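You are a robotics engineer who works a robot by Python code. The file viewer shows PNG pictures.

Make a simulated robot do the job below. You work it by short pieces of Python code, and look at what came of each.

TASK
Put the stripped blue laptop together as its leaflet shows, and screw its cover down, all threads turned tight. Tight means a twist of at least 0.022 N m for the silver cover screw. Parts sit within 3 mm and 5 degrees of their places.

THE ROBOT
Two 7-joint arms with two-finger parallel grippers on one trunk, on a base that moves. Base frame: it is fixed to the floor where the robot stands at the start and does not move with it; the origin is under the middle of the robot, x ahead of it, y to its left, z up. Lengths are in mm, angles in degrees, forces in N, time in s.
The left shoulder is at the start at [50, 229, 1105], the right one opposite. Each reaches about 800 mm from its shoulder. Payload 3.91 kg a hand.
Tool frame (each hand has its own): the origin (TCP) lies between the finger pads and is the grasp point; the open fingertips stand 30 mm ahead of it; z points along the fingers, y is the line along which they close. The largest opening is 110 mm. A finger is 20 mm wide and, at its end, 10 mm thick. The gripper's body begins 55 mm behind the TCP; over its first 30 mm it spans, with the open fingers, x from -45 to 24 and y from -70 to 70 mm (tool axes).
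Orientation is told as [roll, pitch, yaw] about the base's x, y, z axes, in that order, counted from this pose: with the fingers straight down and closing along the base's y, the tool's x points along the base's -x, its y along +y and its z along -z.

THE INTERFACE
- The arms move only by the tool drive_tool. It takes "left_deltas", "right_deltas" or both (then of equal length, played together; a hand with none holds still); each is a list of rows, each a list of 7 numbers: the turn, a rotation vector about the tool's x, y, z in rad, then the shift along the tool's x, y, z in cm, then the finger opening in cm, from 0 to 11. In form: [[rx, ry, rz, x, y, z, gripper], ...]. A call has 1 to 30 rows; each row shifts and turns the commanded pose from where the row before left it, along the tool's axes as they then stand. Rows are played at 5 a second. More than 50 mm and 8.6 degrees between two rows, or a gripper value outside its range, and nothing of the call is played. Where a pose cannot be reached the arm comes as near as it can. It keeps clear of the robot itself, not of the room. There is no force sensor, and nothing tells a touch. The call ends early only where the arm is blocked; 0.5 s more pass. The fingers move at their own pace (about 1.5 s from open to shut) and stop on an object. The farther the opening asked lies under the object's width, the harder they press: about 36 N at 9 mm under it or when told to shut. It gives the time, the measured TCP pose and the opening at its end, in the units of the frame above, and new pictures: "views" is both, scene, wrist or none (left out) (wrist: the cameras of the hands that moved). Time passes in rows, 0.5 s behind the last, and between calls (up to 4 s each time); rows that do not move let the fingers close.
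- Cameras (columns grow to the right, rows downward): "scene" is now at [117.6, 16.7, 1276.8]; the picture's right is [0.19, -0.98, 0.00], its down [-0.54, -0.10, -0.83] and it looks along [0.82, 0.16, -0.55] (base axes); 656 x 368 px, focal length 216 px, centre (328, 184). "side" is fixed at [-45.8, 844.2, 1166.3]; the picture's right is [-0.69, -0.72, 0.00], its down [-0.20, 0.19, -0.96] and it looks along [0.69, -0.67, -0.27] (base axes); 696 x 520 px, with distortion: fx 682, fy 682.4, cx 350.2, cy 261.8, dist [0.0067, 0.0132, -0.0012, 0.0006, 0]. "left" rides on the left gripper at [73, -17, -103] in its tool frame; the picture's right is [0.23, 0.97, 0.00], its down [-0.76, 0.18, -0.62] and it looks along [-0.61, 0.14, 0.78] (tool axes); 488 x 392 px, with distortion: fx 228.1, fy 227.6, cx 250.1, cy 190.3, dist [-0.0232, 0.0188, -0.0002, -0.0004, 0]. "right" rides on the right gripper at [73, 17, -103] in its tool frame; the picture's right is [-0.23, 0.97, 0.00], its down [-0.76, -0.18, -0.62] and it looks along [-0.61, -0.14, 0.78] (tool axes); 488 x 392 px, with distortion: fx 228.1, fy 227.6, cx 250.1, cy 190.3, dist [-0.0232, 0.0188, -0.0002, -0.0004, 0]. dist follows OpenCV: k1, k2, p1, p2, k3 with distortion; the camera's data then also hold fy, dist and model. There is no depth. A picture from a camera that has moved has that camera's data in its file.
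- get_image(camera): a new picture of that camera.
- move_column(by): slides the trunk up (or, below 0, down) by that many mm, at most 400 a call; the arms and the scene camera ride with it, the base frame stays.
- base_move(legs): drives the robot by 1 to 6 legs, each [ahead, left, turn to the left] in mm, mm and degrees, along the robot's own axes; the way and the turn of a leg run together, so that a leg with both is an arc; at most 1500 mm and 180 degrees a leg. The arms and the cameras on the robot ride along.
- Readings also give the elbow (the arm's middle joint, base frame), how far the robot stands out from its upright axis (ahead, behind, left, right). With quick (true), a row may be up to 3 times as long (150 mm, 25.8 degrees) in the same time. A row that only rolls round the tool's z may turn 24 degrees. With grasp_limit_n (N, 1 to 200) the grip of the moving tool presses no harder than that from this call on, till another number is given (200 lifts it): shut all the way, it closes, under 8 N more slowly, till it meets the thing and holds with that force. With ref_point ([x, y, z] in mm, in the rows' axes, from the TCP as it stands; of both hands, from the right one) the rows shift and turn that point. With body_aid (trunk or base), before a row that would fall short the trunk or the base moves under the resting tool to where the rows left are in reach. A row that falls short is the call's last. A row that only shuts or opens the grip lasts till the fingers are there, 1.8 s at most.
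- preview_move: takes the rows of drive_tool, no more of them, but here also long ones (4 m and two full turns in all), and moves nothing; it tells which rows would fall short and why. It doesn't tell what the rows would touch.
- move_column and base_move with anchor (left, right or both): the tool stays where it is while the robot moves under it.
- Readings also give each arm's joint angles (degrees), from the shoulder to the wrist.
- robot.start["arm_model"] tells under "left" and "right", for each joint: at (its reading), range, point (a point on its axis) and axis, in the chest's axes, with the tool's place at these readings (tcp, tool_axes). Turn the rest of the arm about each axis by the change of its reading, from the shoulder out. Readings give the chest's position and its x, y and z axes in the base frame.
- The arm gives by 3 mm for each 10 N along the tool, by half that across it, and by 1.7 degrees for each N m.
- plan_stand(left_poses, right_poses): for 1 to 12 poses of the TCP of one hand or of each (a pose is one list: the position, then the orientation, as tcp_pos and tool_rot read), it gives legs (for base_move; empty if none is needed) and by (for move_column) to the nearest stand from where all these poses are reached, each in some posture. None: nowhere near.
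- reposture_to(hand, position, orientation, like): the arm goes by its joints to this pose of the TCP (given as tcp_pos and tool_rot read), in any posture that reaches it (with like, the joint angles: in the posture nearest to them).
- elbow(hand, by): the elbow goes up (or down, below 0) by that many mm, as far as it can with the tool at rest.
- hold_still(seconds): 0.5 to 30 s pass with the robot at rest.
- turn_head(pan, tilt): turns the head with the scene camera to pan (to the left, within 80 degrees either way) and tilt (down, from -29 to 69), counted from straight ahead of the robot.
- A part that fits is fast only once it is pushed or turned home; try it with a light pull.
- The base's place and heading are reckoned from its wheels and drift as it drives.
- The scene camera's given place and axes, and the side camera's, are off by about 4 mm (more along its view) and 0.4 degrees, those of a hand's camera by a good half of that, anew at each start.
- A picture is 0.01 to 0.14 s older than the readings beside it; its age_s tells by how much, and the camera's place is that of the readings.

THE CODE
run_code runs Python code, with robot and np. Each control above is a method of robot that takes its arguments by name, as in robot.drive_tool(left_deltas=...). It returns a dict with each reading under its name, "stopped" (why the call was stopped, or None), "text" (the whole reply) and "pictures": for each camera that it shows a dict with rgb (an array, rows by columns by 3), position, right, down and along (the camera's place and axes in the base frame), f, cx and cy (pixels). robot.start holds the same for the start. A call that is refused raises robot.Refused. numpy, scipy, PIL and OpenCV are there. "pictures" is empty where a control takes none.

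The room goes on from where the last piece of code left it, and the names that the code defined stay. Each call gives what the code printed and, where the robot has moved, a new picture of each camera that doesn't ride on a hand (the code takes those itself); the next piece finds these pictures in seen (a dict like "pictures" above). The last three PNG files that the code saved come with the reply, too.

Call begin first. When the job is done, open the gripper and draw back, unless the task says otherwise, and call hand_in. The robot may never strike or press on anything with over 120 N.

Request:
begin()

```text
The code runs in /workdir/runs/start0.
time: 0.0
left_tcp_pos: [381.8, 289.8, 1096.5]
left_tool_rot: [0.0, -0.1, 0.2]
left_opening: 110.1
left_joint angles: [-20.6, 128.6, 37.2, 110.0, 127.2, -87.2, 38.5]
left_elbow: [136.6, 462.6, 1288.7]
right_tcp_pos: [409.7, -76.4, 1166.7]
right_tool_rot: [0.0, 0.0, 0.0]
right_opening: 109.9
right_joint angles: [112.1, 22.7, -72.4, 89.0, -68.0, 115.2, -105.5]
right_elbow: [319.3, -328.9, 1219.9]
trunk travel left (down, up): [-325.0, 178.0]
robot x, y, heading: [-0.9, 2.9, -0.2]
stands out: [454.0, 295.0, 538.0, 399.0]
chest position: [1.0, 0.0, 1104.8]
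chest axes: [[1.0, 0.0, 0.0], [0.0, 1.0, 0.0], [0.0, 0.0, 1.0]]
head pan, tilt: [10.7, 33.5]
at 0 s; pictures: scene, side
```

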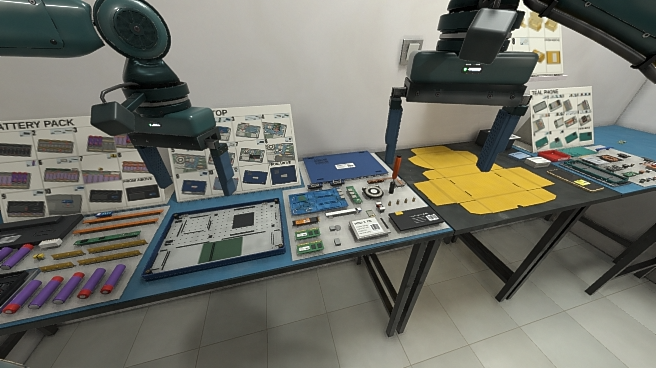

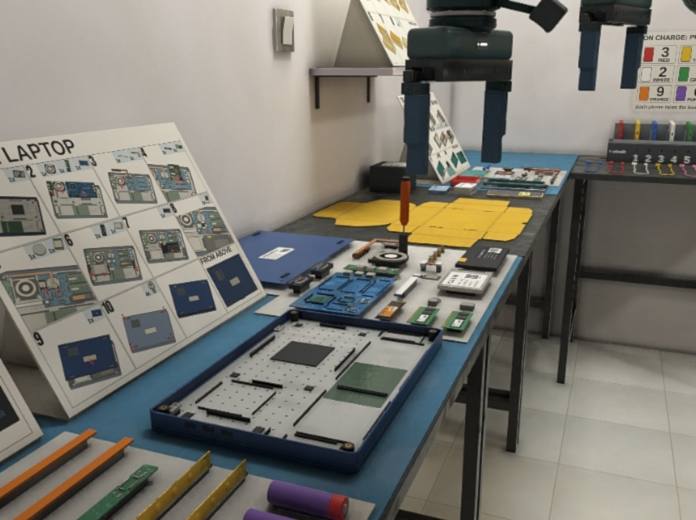

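```python
import numpy as np, cv2, json
from PIL import Image
print(robot.start.keys())
print(robot.start['arm_model'])
for k,v in robot.start['pictures'].items():
    print(k,{a:b for a,b in v.items() if a!='rgb'})
def save(p,name,s=2):
    im=Image.fromarray(p['rgb'] if isinstance(p,dict) else p)
    im=im.resize((int(im.width*s),int(im.height*s)),Image.LANCZOS); im.save(name)
r=robot.get_image(camera='left'); print(r['text']); save(r['pictures']['left'],'l.png')
print({a:b for a,b in r['pictures']['left'].items() if a!='rgb'})
r=robot.get_image(camera='right'); save(r['pictures']['right'],'r.png')
save(robot.start['pictures']['side'],'s.png')
```

```text
dict_keys(['stopped', 'text', 'time', 'left_tcp_pos', 'left_tool_rot', 'left_opening', 'left_joint angles', 'left_elbow', 'right_tcp_pos', 'right_tool_rot', 'right_opening', 'right_joint angles', 'right_elbow', 'trunk travel left (down, up)', 'robot x, y, heading', 'stands out', 'chest position', 'chest axes', 'head pan, tilt', 'pictures', 'arm_model'])
{'left': {'at': [-20.65, 128.63, 37.18, 109.96, 127.17, -87.22, 38.54], 'range': [[-66.0, 170.0], [-23.0, 147.0], [-147.0, 147.0], [2.0, 144.0], [-164.0, 164.0], [-115.0, 115.0], [-172.0, 172.0]], 'point': [[50.0, 164.6, 0.0], [50.0, 229.0, 0.0], [70.5, 301.7, 54.3], [136.5, 463.6, 184.3], [221.9, 416.1, 191.8], [381.5, 289.4, 181.9], [381.5, 289.4, 126.9]], 'axis': [[0.0, -1.0, 0.0], [0.9358, 0.0, -0.3526], [-0.2201, -0.7812, -0.5842], [0.346, 0.4974, -0.7956], [-0.7822, 0.6212, 0.0482], [-0.622, -0.783, -0.0006], [-0.0006, -0.0003, 1.0]], 'slides': [False, False, False, False, False, False, False], 'tcp': [381.6, 289.4, -8.1], 'tool_axes': [[-1.0, -0.0014, -0.0006], [-0.0014, 1.0, 0.0003], [0.0006, 0.0003, -1.0]]}, 'right': {'at': [112.1, 22.74, -72.37, 88.99, -67.98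, 115.16, -105.54], 'range': [[-66.0, 170.0], [-23.0, 147.0], [-147.0, 147.0], [2.0, 144.0], [-164.0, 164.0], [-115.0, 115.0], [-172.0, 172.0]], 'point': [[50.0, -164.6, 0.0], [50.0, -229.0, 0.0], [129.5, -264.9, 32.3], [319.5, -331.2, 115.9], [359.7, -255.6, 163.5], [409.2, -77.7, 250.3], [409.2, -77.7, 195.3]], 'axis': [[0.0, -1.0, 0.0], [0.3762, 0.0, -0.9266], [0.8545, -0.3865, 0.3469], [-0.467, -0.2794, 0.839], [0.2424, 0.872, 0.4253], [-0.9635, 0.2678, -0.0001], [0.0001, 0.0001, -1.0]], 'slides': [False, False, False, False, False, False, False], 'tcp': [409.2, -77.7, 60.3], 'tool_axes': [[-1.0, 0.0, -0.0001], [0.0, 1.0, 0.0001], [0.0001, 0.0001, -1.0]]}}
scene {'position': array([ 117.6,   16.7, 1276.8]), 'right': array([ 0.1861, -0.9825,  0.    ]), 'down': array([-0.542 , -0.1027, -0.8341]), 'along': array([ 0.8195,  0.1552, -0.5517]), 'f': 215.7, 'cx': 328.0, 'cy': 184.0, 'age_s': 0.034}
right {'position': array([ 335.4,  -60.8, 1269.3]), 'right': array([0.2274, 0.9737, 0.0016]), 'down': array([ 0.7606, -0.1786,  0.6241]), 'along': array([ 0.6081, -0.1407, -0.7813]), 'f': 228.1, 'cx': 250.1, 'cy': 190.3, 'fy': 227.6, 'dist': array([-0.0232,  0.0188, -0.0002, -0.0004,  0.    ]), 'model': 'radial', 'age_s': 0.037}
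left {'position': array([ 309.1,  272.4, 1199.7]), 'right': array([-0.229 ,  0.9734, -0.002 ]), 'down': array([0.7614, 0.1803, 0.6228]), 'along': array([ 0.6065,  0.1411, -0.7825]), 'f': 228.1, 'cx': 250.1, 'cy': 190.3, 'fy': 227.6, 'dist': array([-0.0232,  0.0188, -0.0002, -0.0004,  0.    ]), 'model': 'radial', 'age_s': 0.024}
side {'position': array([ -45.8,  844.2, 1166.3]), 'right': array([-0.6917, -0.7221,  0.    ]), 'down': array([-0.196 ,  0.1877, -0.9625]), 'along': array([ 0.695 , -0.6658, -0.2714]), 'f': 682.0, 'cx': 350.2, 'cy': 261.8, 'fy': 682.4, 'dist': array([ 0.0067,  0.0132, -0.0012,  0.0006,  0.    ]), 'model': 'radial', 'age_s': 0.051}
taken
{'position': array([ 309.1,  272.4, 1199.7]), 'right': array([-0.229 ,  0.9734, -0.002 ]), 'down': array([0.7614, 0.1803, 0.6228]), 'along': array([ 0.6065,  0.1411, -0.7825]), 'f': 228.1, 'cx': 250.1, 'cy': 190.3, 'fy': 227.6, 'dist': array([-0.0232,  0.0188, -0.0002, -0.0004,  0.    ]), 'model': 'radial', 'age_s': 0.024}
at 0 s; pictures: l.png, r.png, s.png
```

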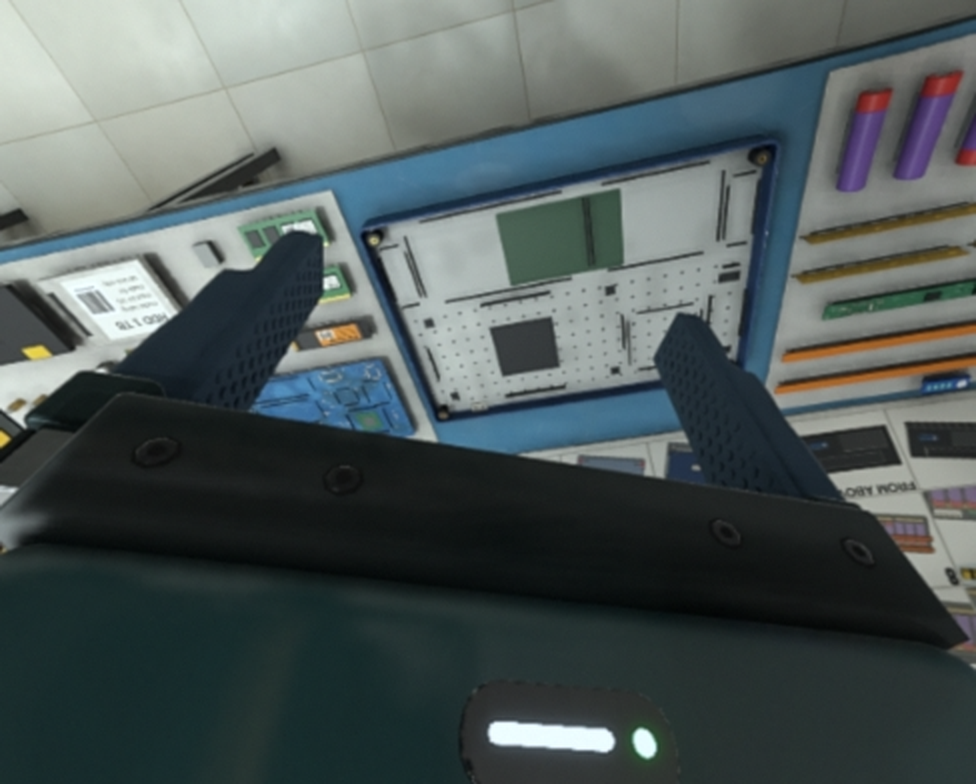

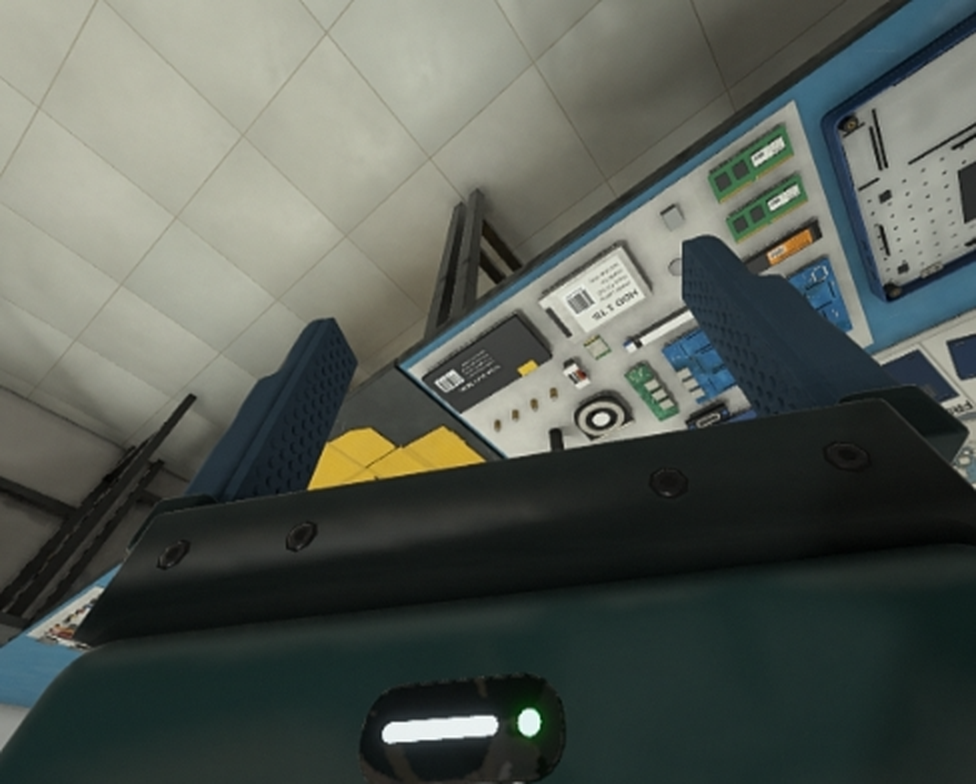

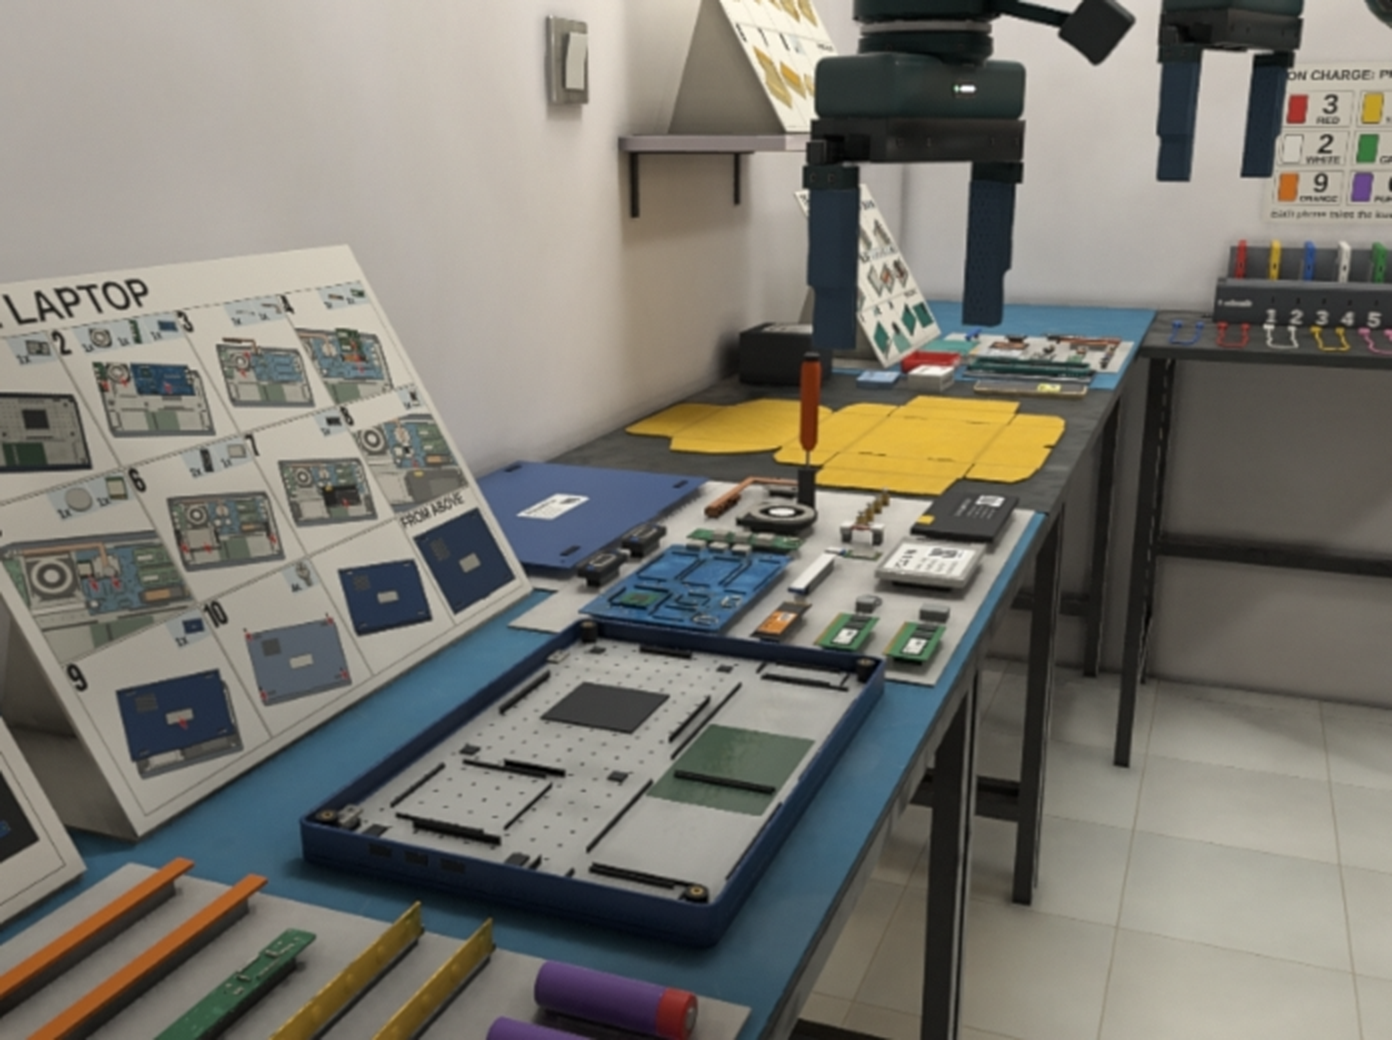

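```python
from scipy.spatial.transform import Rotation as Rot
from scipy.optimize import least_squares
R0=np.diag([-1.,1,-1])
def rpy2R(rpy): return Rot.from_euler('xyz',rpy,degrees=True).as_matrix()@R0
def R2rpy(R): return Rot.from_matrix(R@R0.T).as_euler('xyz',degrees=True)
def camK(p): return np.array([[p['f'],0,p['cx']],[0,p.get('fy',p['f']),p['cy']],[0,0,1.]])
def camD(p): return np.array(p.get('dist',np.zeros(5)),float)
def camR(p):
    M=np.array([p['right'],p['down'],p['along']],float)
    u,s,vt=np.linalg.svd(M); return u@vt
def proj(p,X):
    X=np.atleast_2d(np.array(X,float))
    c=(X-p['position'])@camR(p).T
    x=c[:,0]/c[:,2]; y=c[:,1]/c[:,2]; k1,k2,p1,p2,k3=camD(p)
    r2=x*x+y*y; f=1+k1*r2+k2*r2*r2+k3*r2**3
    xd=x*f+2*p1*x*y+p2*(r2+2*x*x); yd=y*f+p1*(r2+2*y*y)+2*p2*x*y
    return np.stack([xd*p['f']+p['cx'],yd*p.get('fy',p['f'])+p['cy']],1)
def ray(p,uv):
    n=cv2.undistortPoints(np.array(uv,float).reshape(-1,1,2),camK(p),camD(p)).reshape(-1,2)
    d=np.c_[n,np.ones(len(n))]@camR(p)
    d/=np.linalg.norm(d,axis=1)[:,None]
    return d
def onz(p,uv,z):
    d=ray(p,uv); t=(z-p['position'][2])/d[:,2]
    return p['position']+d*t[:,None]
def tri(obs):
    A=np.zeros((3,3));b=np.zeros(3)
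    for p,uv in obs:
        d=ray(p,uv)[0]; M=np.eye(3)-np.outer(d,d); A+=M; b+=M@p['position']
    X=np.linalg.solve(A,b)
    return X,[np.round(proj(p,X)[0]-uv,1) for p,uv in obs]
np.set_printoptions(precision=2,suppress=True,linewidth=150)
P=robot.start['pictures']
print(tri([(P['side'],(696/2,891/2)),(P['left'],(762/2,157/2))]))
print(tri([(P['side'],(865/2,662/2)),(P['left'],(374/2,239/2)),(P['right'],(850/2,124/2))]))
print(tri([(P['side'],(588/2,624/2)),(P['left'],(443/2,412/2)),(P['right'],(893/2,291/2))]))
print('mat corner',tri([(P['side'],(934/2,685/2)),(P['left'],(331/2,190/2)),(P['right'],(794/2,101/2))]))
print('leaf',tri([(P['side'],(348/2,245/2)),(P['scene'],(290,104))]))
print('leaf',tri([(P['side'],(531/2,590/2)),(P['scene'],(301,186))]))
print('leaf',tri([(P['side'],(137/2,838/2)),(P['scene'],(177,201))]))
print('driver',tri([(P['side'],(812/2,355/2)),(P['scene'],(399,156))]))
save(P['scene'],'s.png',2.5)
```

```text
(array([342.09, 473.23, 845.28]), [array([1.7, 0.8]), array([0.2, 1.2])])
(array([467.34, 205.67, 845.16]), [array([1. , 0.4]), array([0.3, 0.8]), array([0.1, 0.1])])
(array([643.74, 288.12, 843.71]), [array([1.3, 1.5]), array([0. , 1.2]), array([ 0.3, -0.1])])
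mat corner (array([442.75, 166.74, 826.62]), [array([ 0.1, -0.3]), array([0.4, 0.7]), array([-0.4, -0.5])])
leaf (array([ 900.74,  307.38, 1086.53]), [array([0.4, 1.2]), array([-0.1, -0.5])])
leaf (array([765.89, 244.15, 825.37]), [array([1.9, 3.2]), array([-0.2, -1.5])])
leaf (array([588.13, 623.52, 829.98]), [array([1. , 1.7]), array([-0.1, -0.6])])
driver (array([779.3 , -89.93, 972.53]), [array([1. , 1.9]), array([-0.1, -1.2])])
at 0 s; pictures: s.png
```

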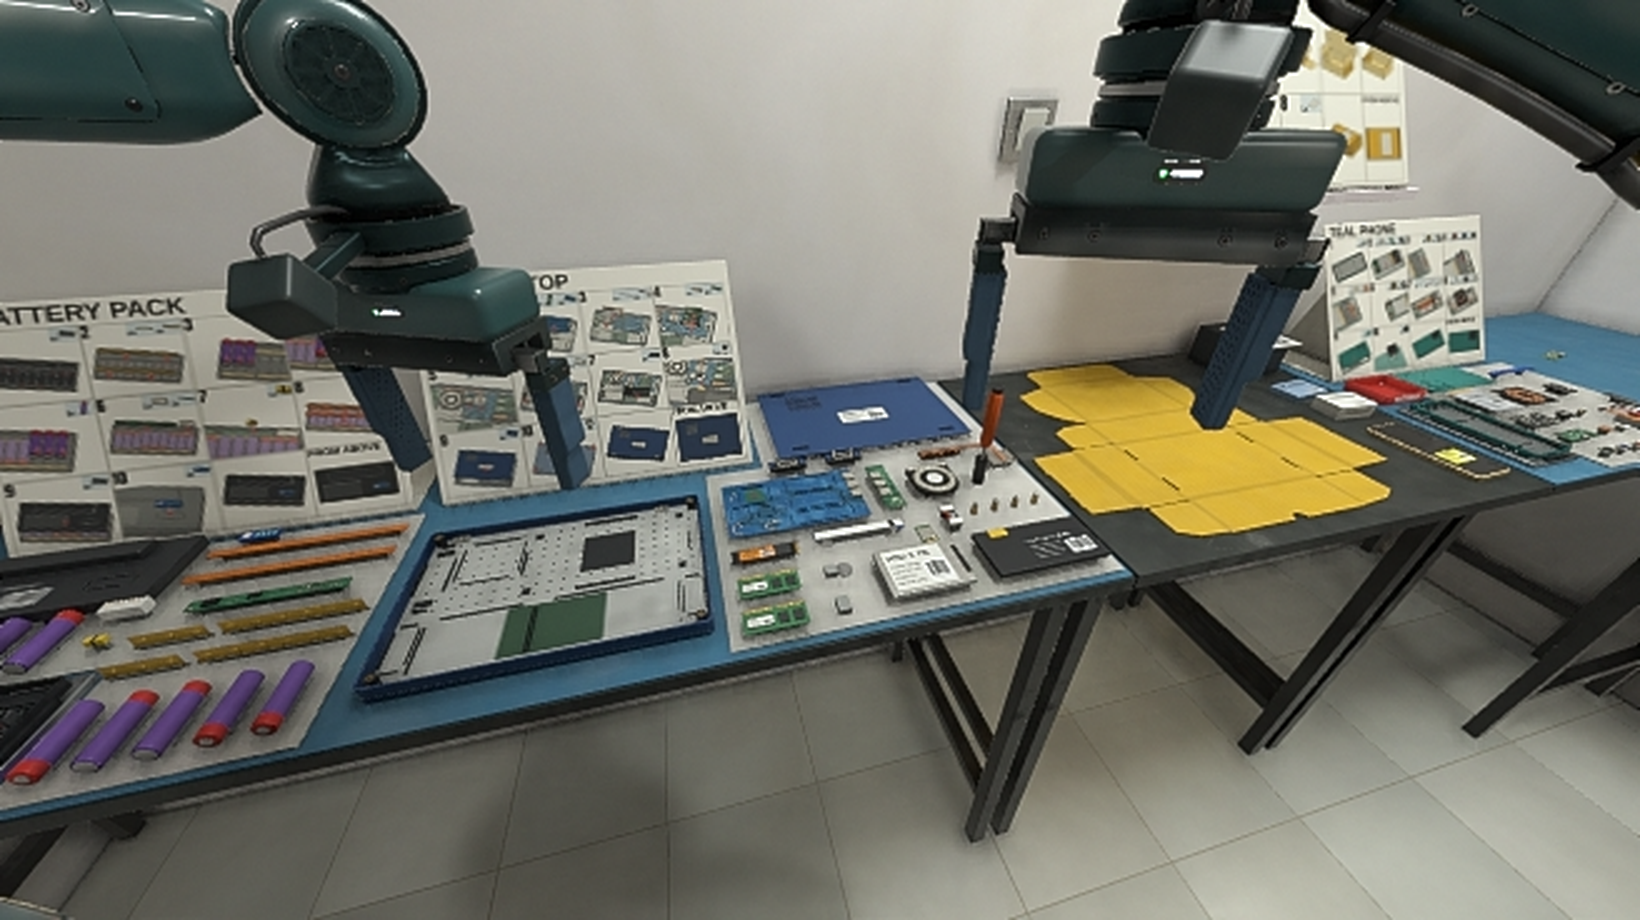

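```python
ST={}
def upd(r):
    for k,v in r.items():
        if k not in('pictures','text'): ST[k]=v
    return r
upd(robot.start)
def meas(h): return np.array(ST[h+'_tcp_pos'],float), rpy2R(ST[h+'_tool_rot'])
CMD={h:list(meas(h)) for h in('left','right')}
GR={'left':11.0,'right':11.0}
def mkrows(p0,Ra,p1,Rb,g,step=40,astep=7.5,nmin=1):
    rv=Rot.from_matrix(Ra.T@Rb).as_rotvec()
    n=int(max(nmin,np.ceil(np.linalg.norm(p1-p0)/step),np.ceil(np.degrees(np.linalg.norm(rv))/astep)))
    rows=[];R=Ra.copy()
    for i in range(n):
        d=R.T@((p1-p0)/n)/10
        rows.append([*map(float,rv/n),*map(float,d),float(g)])
        R=R@Rot.from_rotvec(rv/n).as_matrix()
    return rows
def show(h):
    p,R=meas(h); print(h,'pos',p,'rpy',np.array(ST[h+'_tool_rot']),'open',ST[h+'_opening'],'J',ST[h+'_joint angles'],'t',ST['time'])
p0,Ra=meas('left')
Rb=rpy2R([0,-45,25]); p1=np.array([600,400,1060.])
rows=mkrows(p0,Ra,p1,Rb,11)
print(robot.preview_move(left_deltas=rows)['text'])
r=upd(robot.drive_tool(left_deltas=rows,views='wrist')); print(r['text'])
save(r['pictures']['left']['rgb'][::-1,::-1],'l.png',3)
```

```text
every row is in reach
time: 1.9
left_tcp_pos: [597.8, 399.6, 1060.3]
left_tool_rot: [0.0, -44.8, 25.0]
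left_opening: 110.1
left_joint angles: [-37.8, 135.3, 28.4, 92.7, 80.7, -48.3, 71.2]
left_elbow: [202.0, 440.6, 1269.9]
right_tcp_pos: [409.6, -76.5, 1166.7]
right_tool_rot: [0.0, 0.0, 0.0]
right_opening: 109.9
right_joint angles: [112.0, 22.8, -72.4, 89.2, -68.0, 115.1, -105.5]
right_elbow: [320.8, -334.0, 1223.1]
left joints allow a turn about the tool's z of: [240.0, -100.0]
trunk travel left (down, up): [-325.0, 178.0]
robot x, y, heading: [-0.9, 2.9, -0.2]
stands out: [650.0, 295.0, 513.0, 399.0]
chest position: [0.2, -0.7, 1106.1]
chest axes: [[1.0, 0.0, 0.0001], [0.0, 1.0, 0.0002], [-0.0001, -0.0002, 1.0]]
head pan, tilt: [10.7, 33.5]
at 2 s; pictures: scene, side, l.png
```

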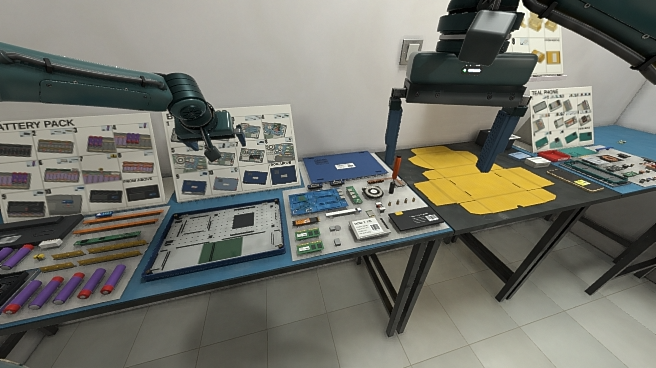

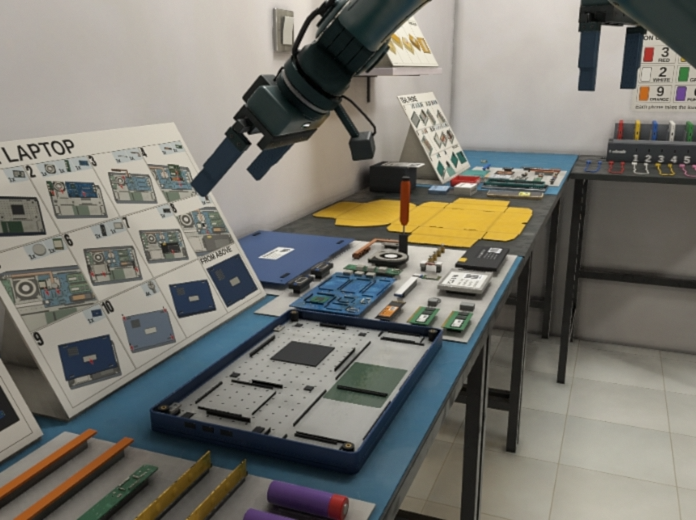

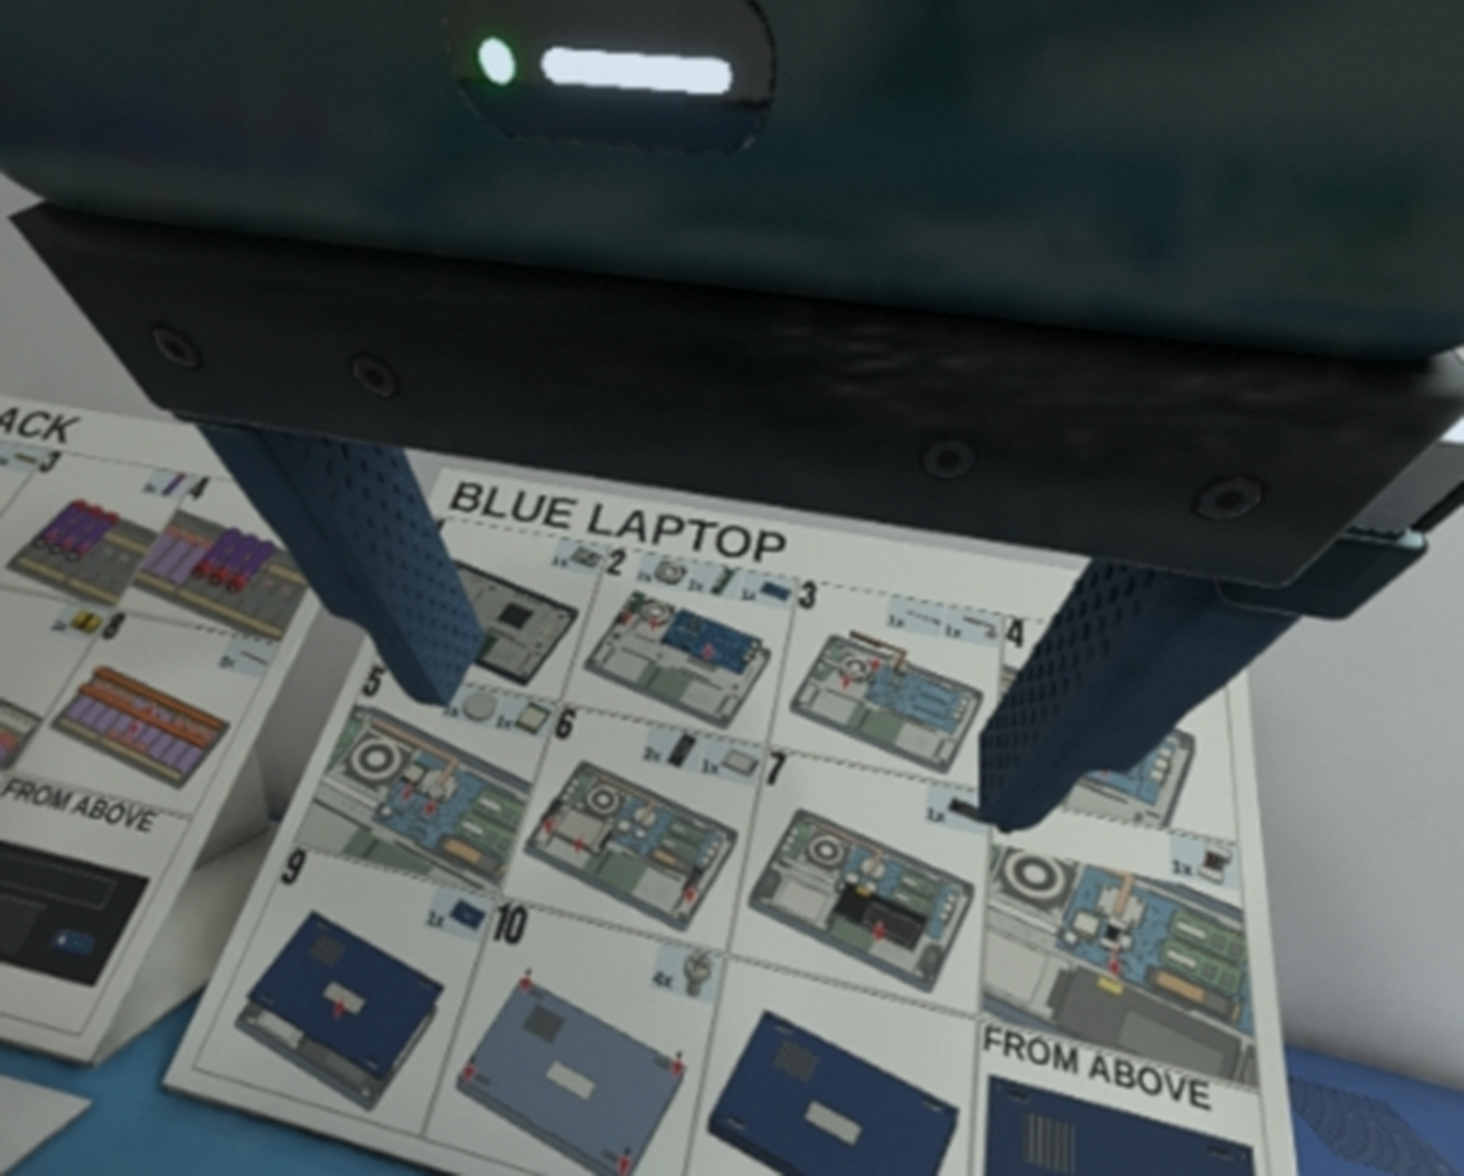

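```python
def move(h,p1,Rb=None,g=None,step=40,astep=7.5,nmin=1,views=None,hold=0,verbose=True,**kw):
    p0,Ra=meas(h)
    if Rb is None: Rb=Ra
    if g is not None: GR[h]=g
    rows=mkrows(p0,Ra,np.array(p1,float),Rb,GR[h],step,astep,nmin)+[[0,0,0,0,0,0,GR[h]]]*hold
    while rows:
        a={h+'_deltas':rows[:30]}; rows=rows[30:]
        if views and not rows: a['views']=views
        r=upd(robot.drive_tool(**a,**kw))
        if r['stopped']: print('STOPPED',r['stopped']); break
    if verbose: show(h)
    return r
r=move('left',[380,290,1100],rpy2R([0,0,0]))
r=upd(robot.turn_head(pan=0,tilt=69)); save(r['pictures']['scene'],'s.png',2)
print(r['text'])
```

```text
left pos [ 381.4  288.4 1099.8] rpy [ 0.2 -0.3  0. ] open 110.1 J [-20.7, 128.8, 37.7, 109.7, 127.2, -87.6, 38.6] t 3.8
time: 5.2
left_tcp_pos: [381.6, 288.6, 1099.7]
left_tool_rot: [0.2, -0.1, 0.0]
left_opening: 110.1
left_joint angles: [-20.8, 128.9, 37.7, 109.6, 127.2, -87.7, 38.6]
left_elbow: [137.1, 461.2, 1287.7]
right_tcp_pos: [409.7, -76.4, 1166.7]
right_tool_rot: [0.0, 0.0, 0.0]
right_opening: 109.9
right_joint angles: [112.1, 22.7, -72.4, 89.0, -68.0, 115.2, -105.5]
right_elbow: [319.1, -332.7, 1221.6]
trunk travel left (down, up): [-325.0, 178.0]
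robot x, y, heading: [-0.9, 2.9, -0.2]
stands out: [454.0, 295.0, 537.0, 399.0]
chest position: [-1.1, -0.2, 1104.9]
chest axes: [[1.0, 0.0, 0.0], [0.0, 1.0, 0.0], [0.0, 0.0, 1.0]]
head pan, tilt: [0.0, 68.7]
at 5 s; pictures: scene, side, s.png
```

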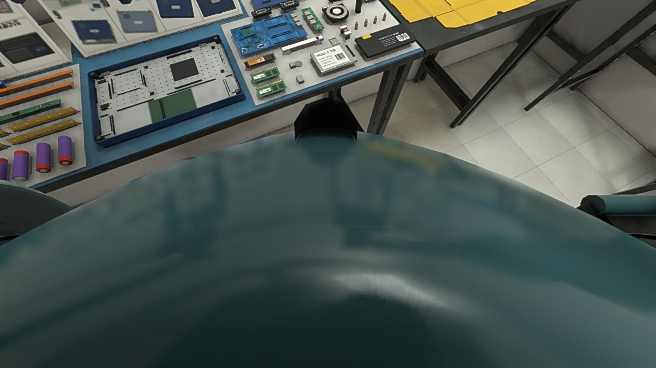

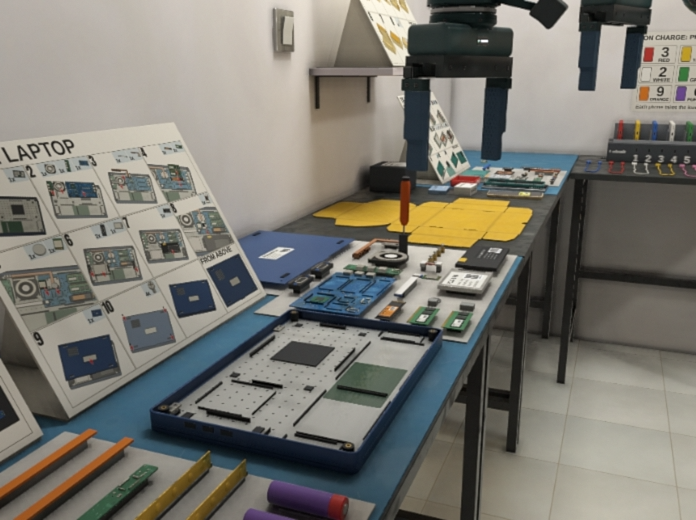

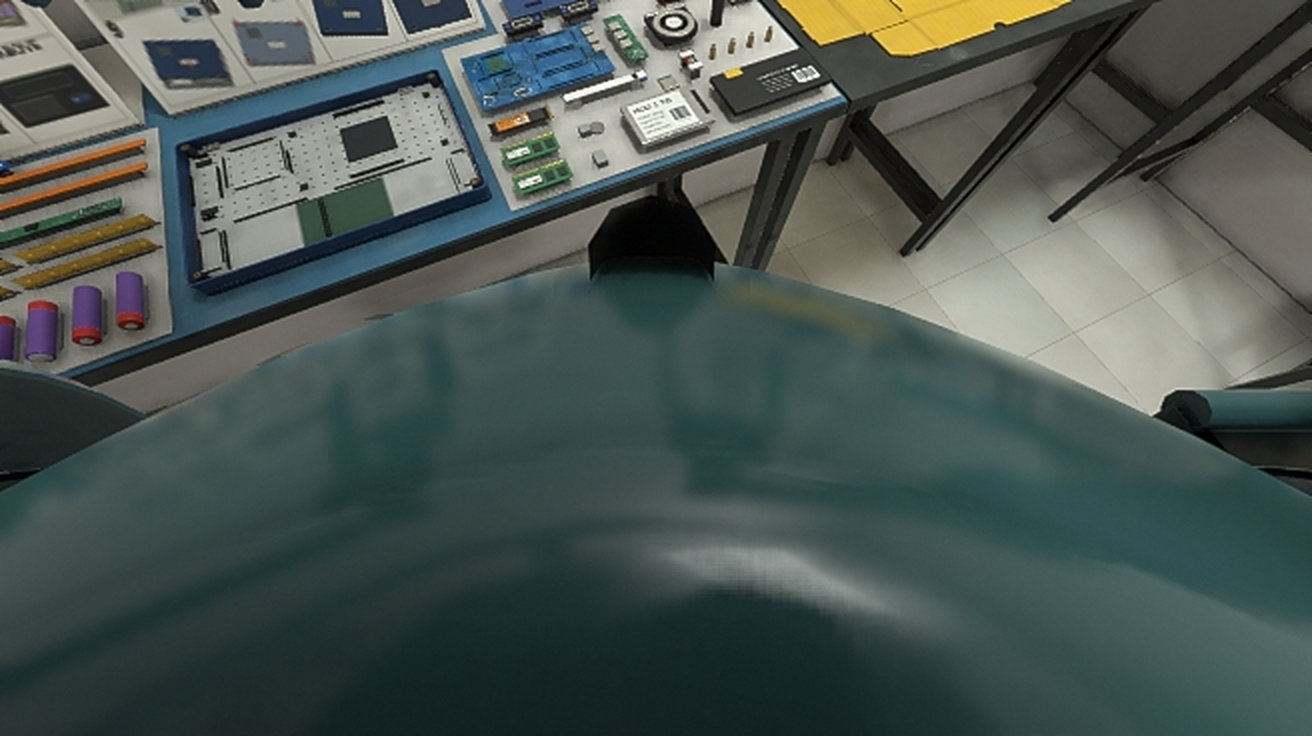

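```python
r=upd(robot.turn_head(pan=10,tilt=40))
p0,Ra=meas('right')
rows=mkrows(p0,Ra,np.array([330,-150,1050.]),rpy2R([0,35,0]),11)
t=robot.preview_move(right_deltas=rows)['text'];print(t)
if t.startswith('every'):
    r=move('right',[330,-150,1050.],rpy2R([0,35,0]),views='wrist'); pb=r['pictures']['right']; save(pb,'r.png',2)
```

```text
every row is in reach
right pos [ 329.5 -153.1 1045. ] rpy [ 0.  35.1 -0.1] open 109.9 J [108.9, 39.8, -96.2, 103.9, -42.0, 106.8, -110.8] t 8.0
at 8 s; pictures: scene, side, r.png
```

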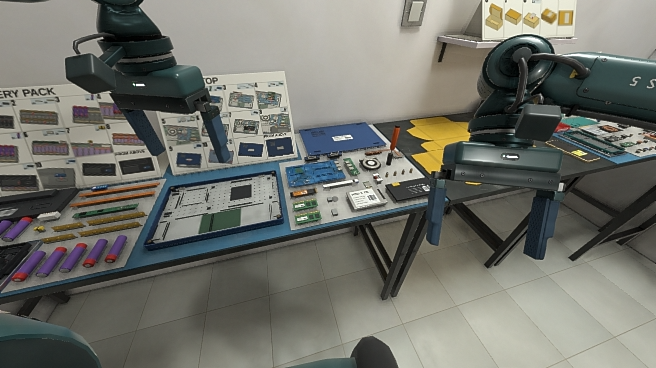

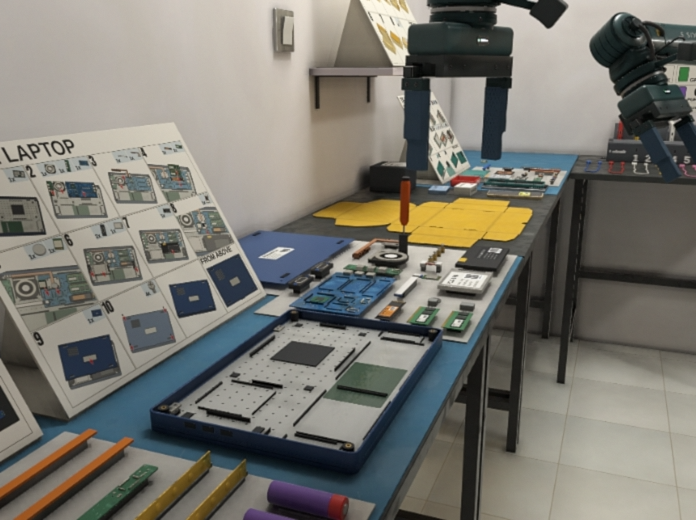

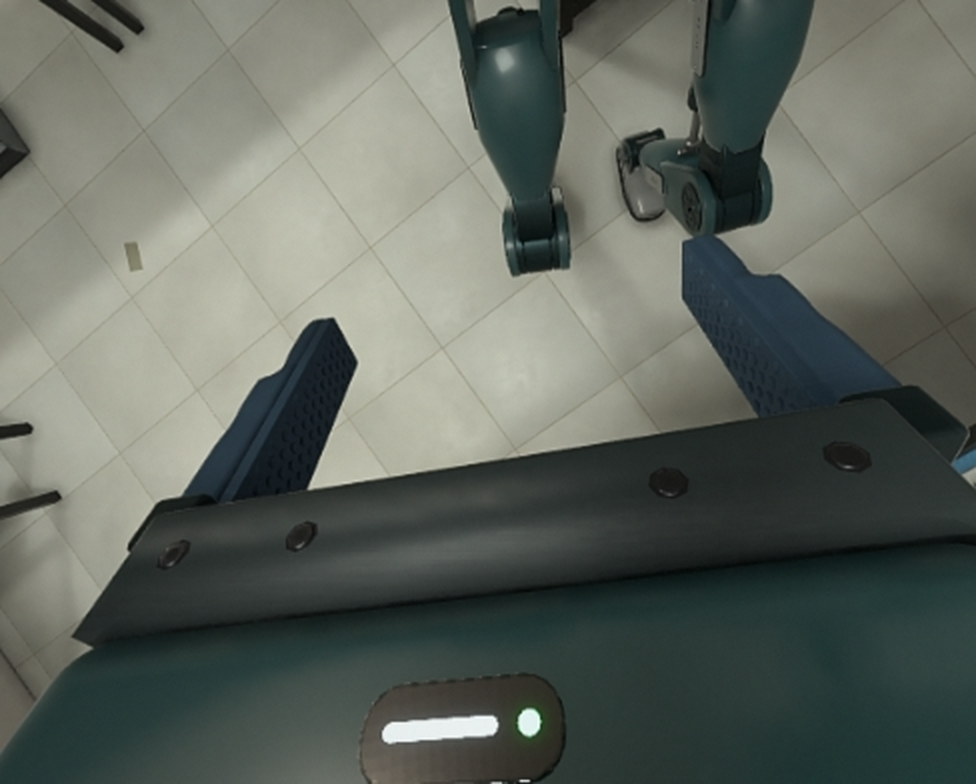

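```python
p0,Ra=meas('right')
for tgt,rp in [([300,-250,1000.],[0,65,-35]),([330,-200,1050.],[0,60,-30])]:
    rows=mkrows(p0,Ra,np.array(tgt),rpy2R(rp),11)
    t=robot.preview_move(right_deltas=rows)['text'];print(t)
    if t.startswith('every'):
        r=move('right',tgt,rpy2R(rp),views='wrist'); pb2=r['pictures']['right']; save(pb2,'r.png',2); break
im=pb2['rgb'].copy()
for x in (0,100,150,200,250):
    uv=proj(pb2,[[x,y,810] for y in np.linspace(-200,200,20)])
    cv2.polylines(im,[uv.astype(np.int32)],False,(255,0,0),1)
save(im,'r.png',2)
```

```text
every row is in reach
right pos [ 300.5 -249.8 1003.5] rpy [ -0.5  64.9 -35.3] open 109.9 J [97.9, 67.0, -103.4, 103.3, -26.4, 104.3, -104.4] t 9.8
at 10 s; pictures: scene, side, r.png
```

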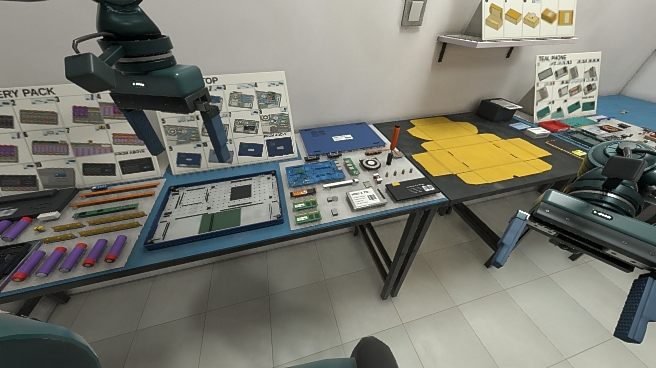

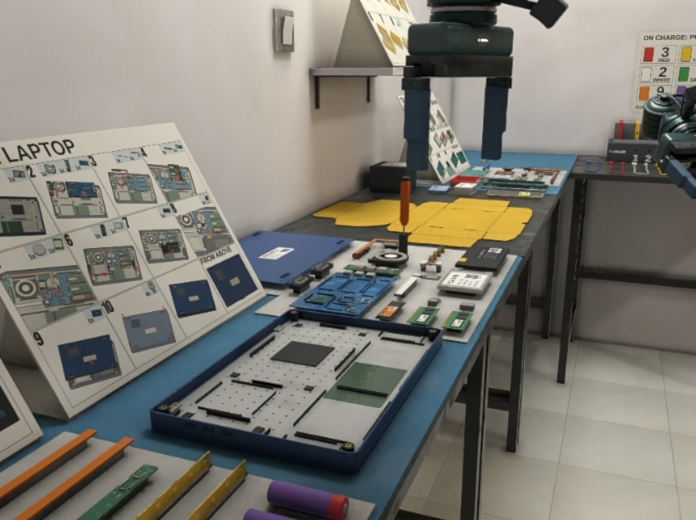

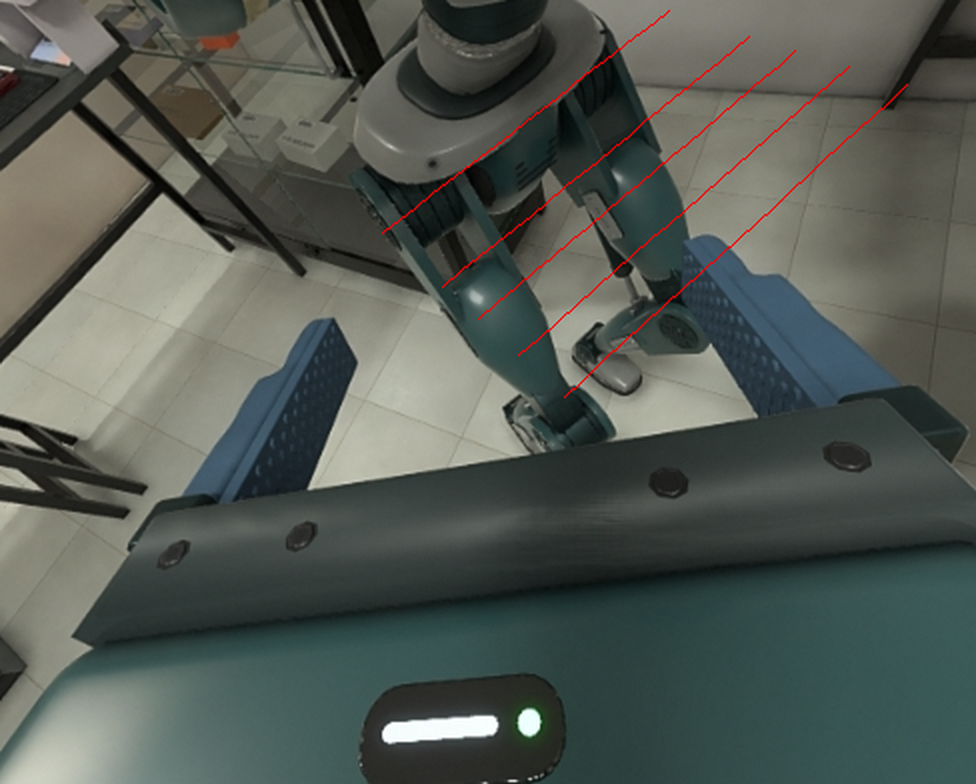

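```python
ps=seen['scene']
r=move('right',[380,-200,1100],rpy2R([0,0,0]))
TH=25.1
def Rz(a): return Rot.from_euler('z',a,degrees=True).as_matrix()
def T2B(X): return np.array(X,float)@Rz(TH).T
def B2T(X): return np.array(X,float)@Rz(TH)
def ortho(p,u0,u1,v0,v1,z,s=2,grid=50,name=None,lab=True):
    # picture: up = +u, left = +v
    W=int((v1-v0)*s);H=int((u1-u0)*s)
    vv,uu=np.meshgrid(v1-(np.arange(W)+.5)/s,u1-(np.arange(H)+.5)/s)
    X=T2B(np.stack([uu.ravel(),vv.ravel(),np.full(uu.size,z)],1))
    uv=proj(p,X).astype(np.float32)
    bad=((X-p['position'])@camR(p)[2])<=1; uv[bad]=-100
    im=cv2.remap(p['rgb'],uv[:,0].reshape(H,W),uv[:,1].reshape(H,W),cv2.INTER_CUBIC)
    if grid: im=drawgrid(im,u0,u1,v0,v1,s,grid)
    if name: Image.fromarray(im).save(name)
    return im
def drawgrid(im,u0,u1,v0,v1,s,grid):
    im=np.ascontiguousarray(im.copy())
    us=np.arange(np.ceil(u0/grid)*grid,u1,grid); vs=np.arange(np.ceil(v0/grid)*grid,v1,grid)
    for u in us:
        y=int(round((u1-u)*s-.5)); cv2.putText(im,'%d'%u,(0,y+4),0,.45,(255,255,0),1,cv2.LINE_AA)
        for v in vs:
            x=int(round((v1-v)*s-.5)); cv2.drawMarker(im,(x,y),(255,0,255),cv2.MARKER_CROSS,5,1)
    for v in vs:
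        x=int(round((v1-v)*s-.5)); cv2.putText(im,'%d'%v,(x-14,12),0,.45,(255,255,0),1,cv2.LINE_AA)
    return im
ortho(ps,420,1100,-560,400,828,1.5,name='o.png');
```

```text
right pos [ 380.  -198.2 1101.4] rpy [ 0.1 -0.2  0.1] open 109.9 J [120.9, 49.5, -91.6, 110.8, -63.2, 102.8, -116.0] t 12.3
at 12 s; pictures: scene, side, o.png
```

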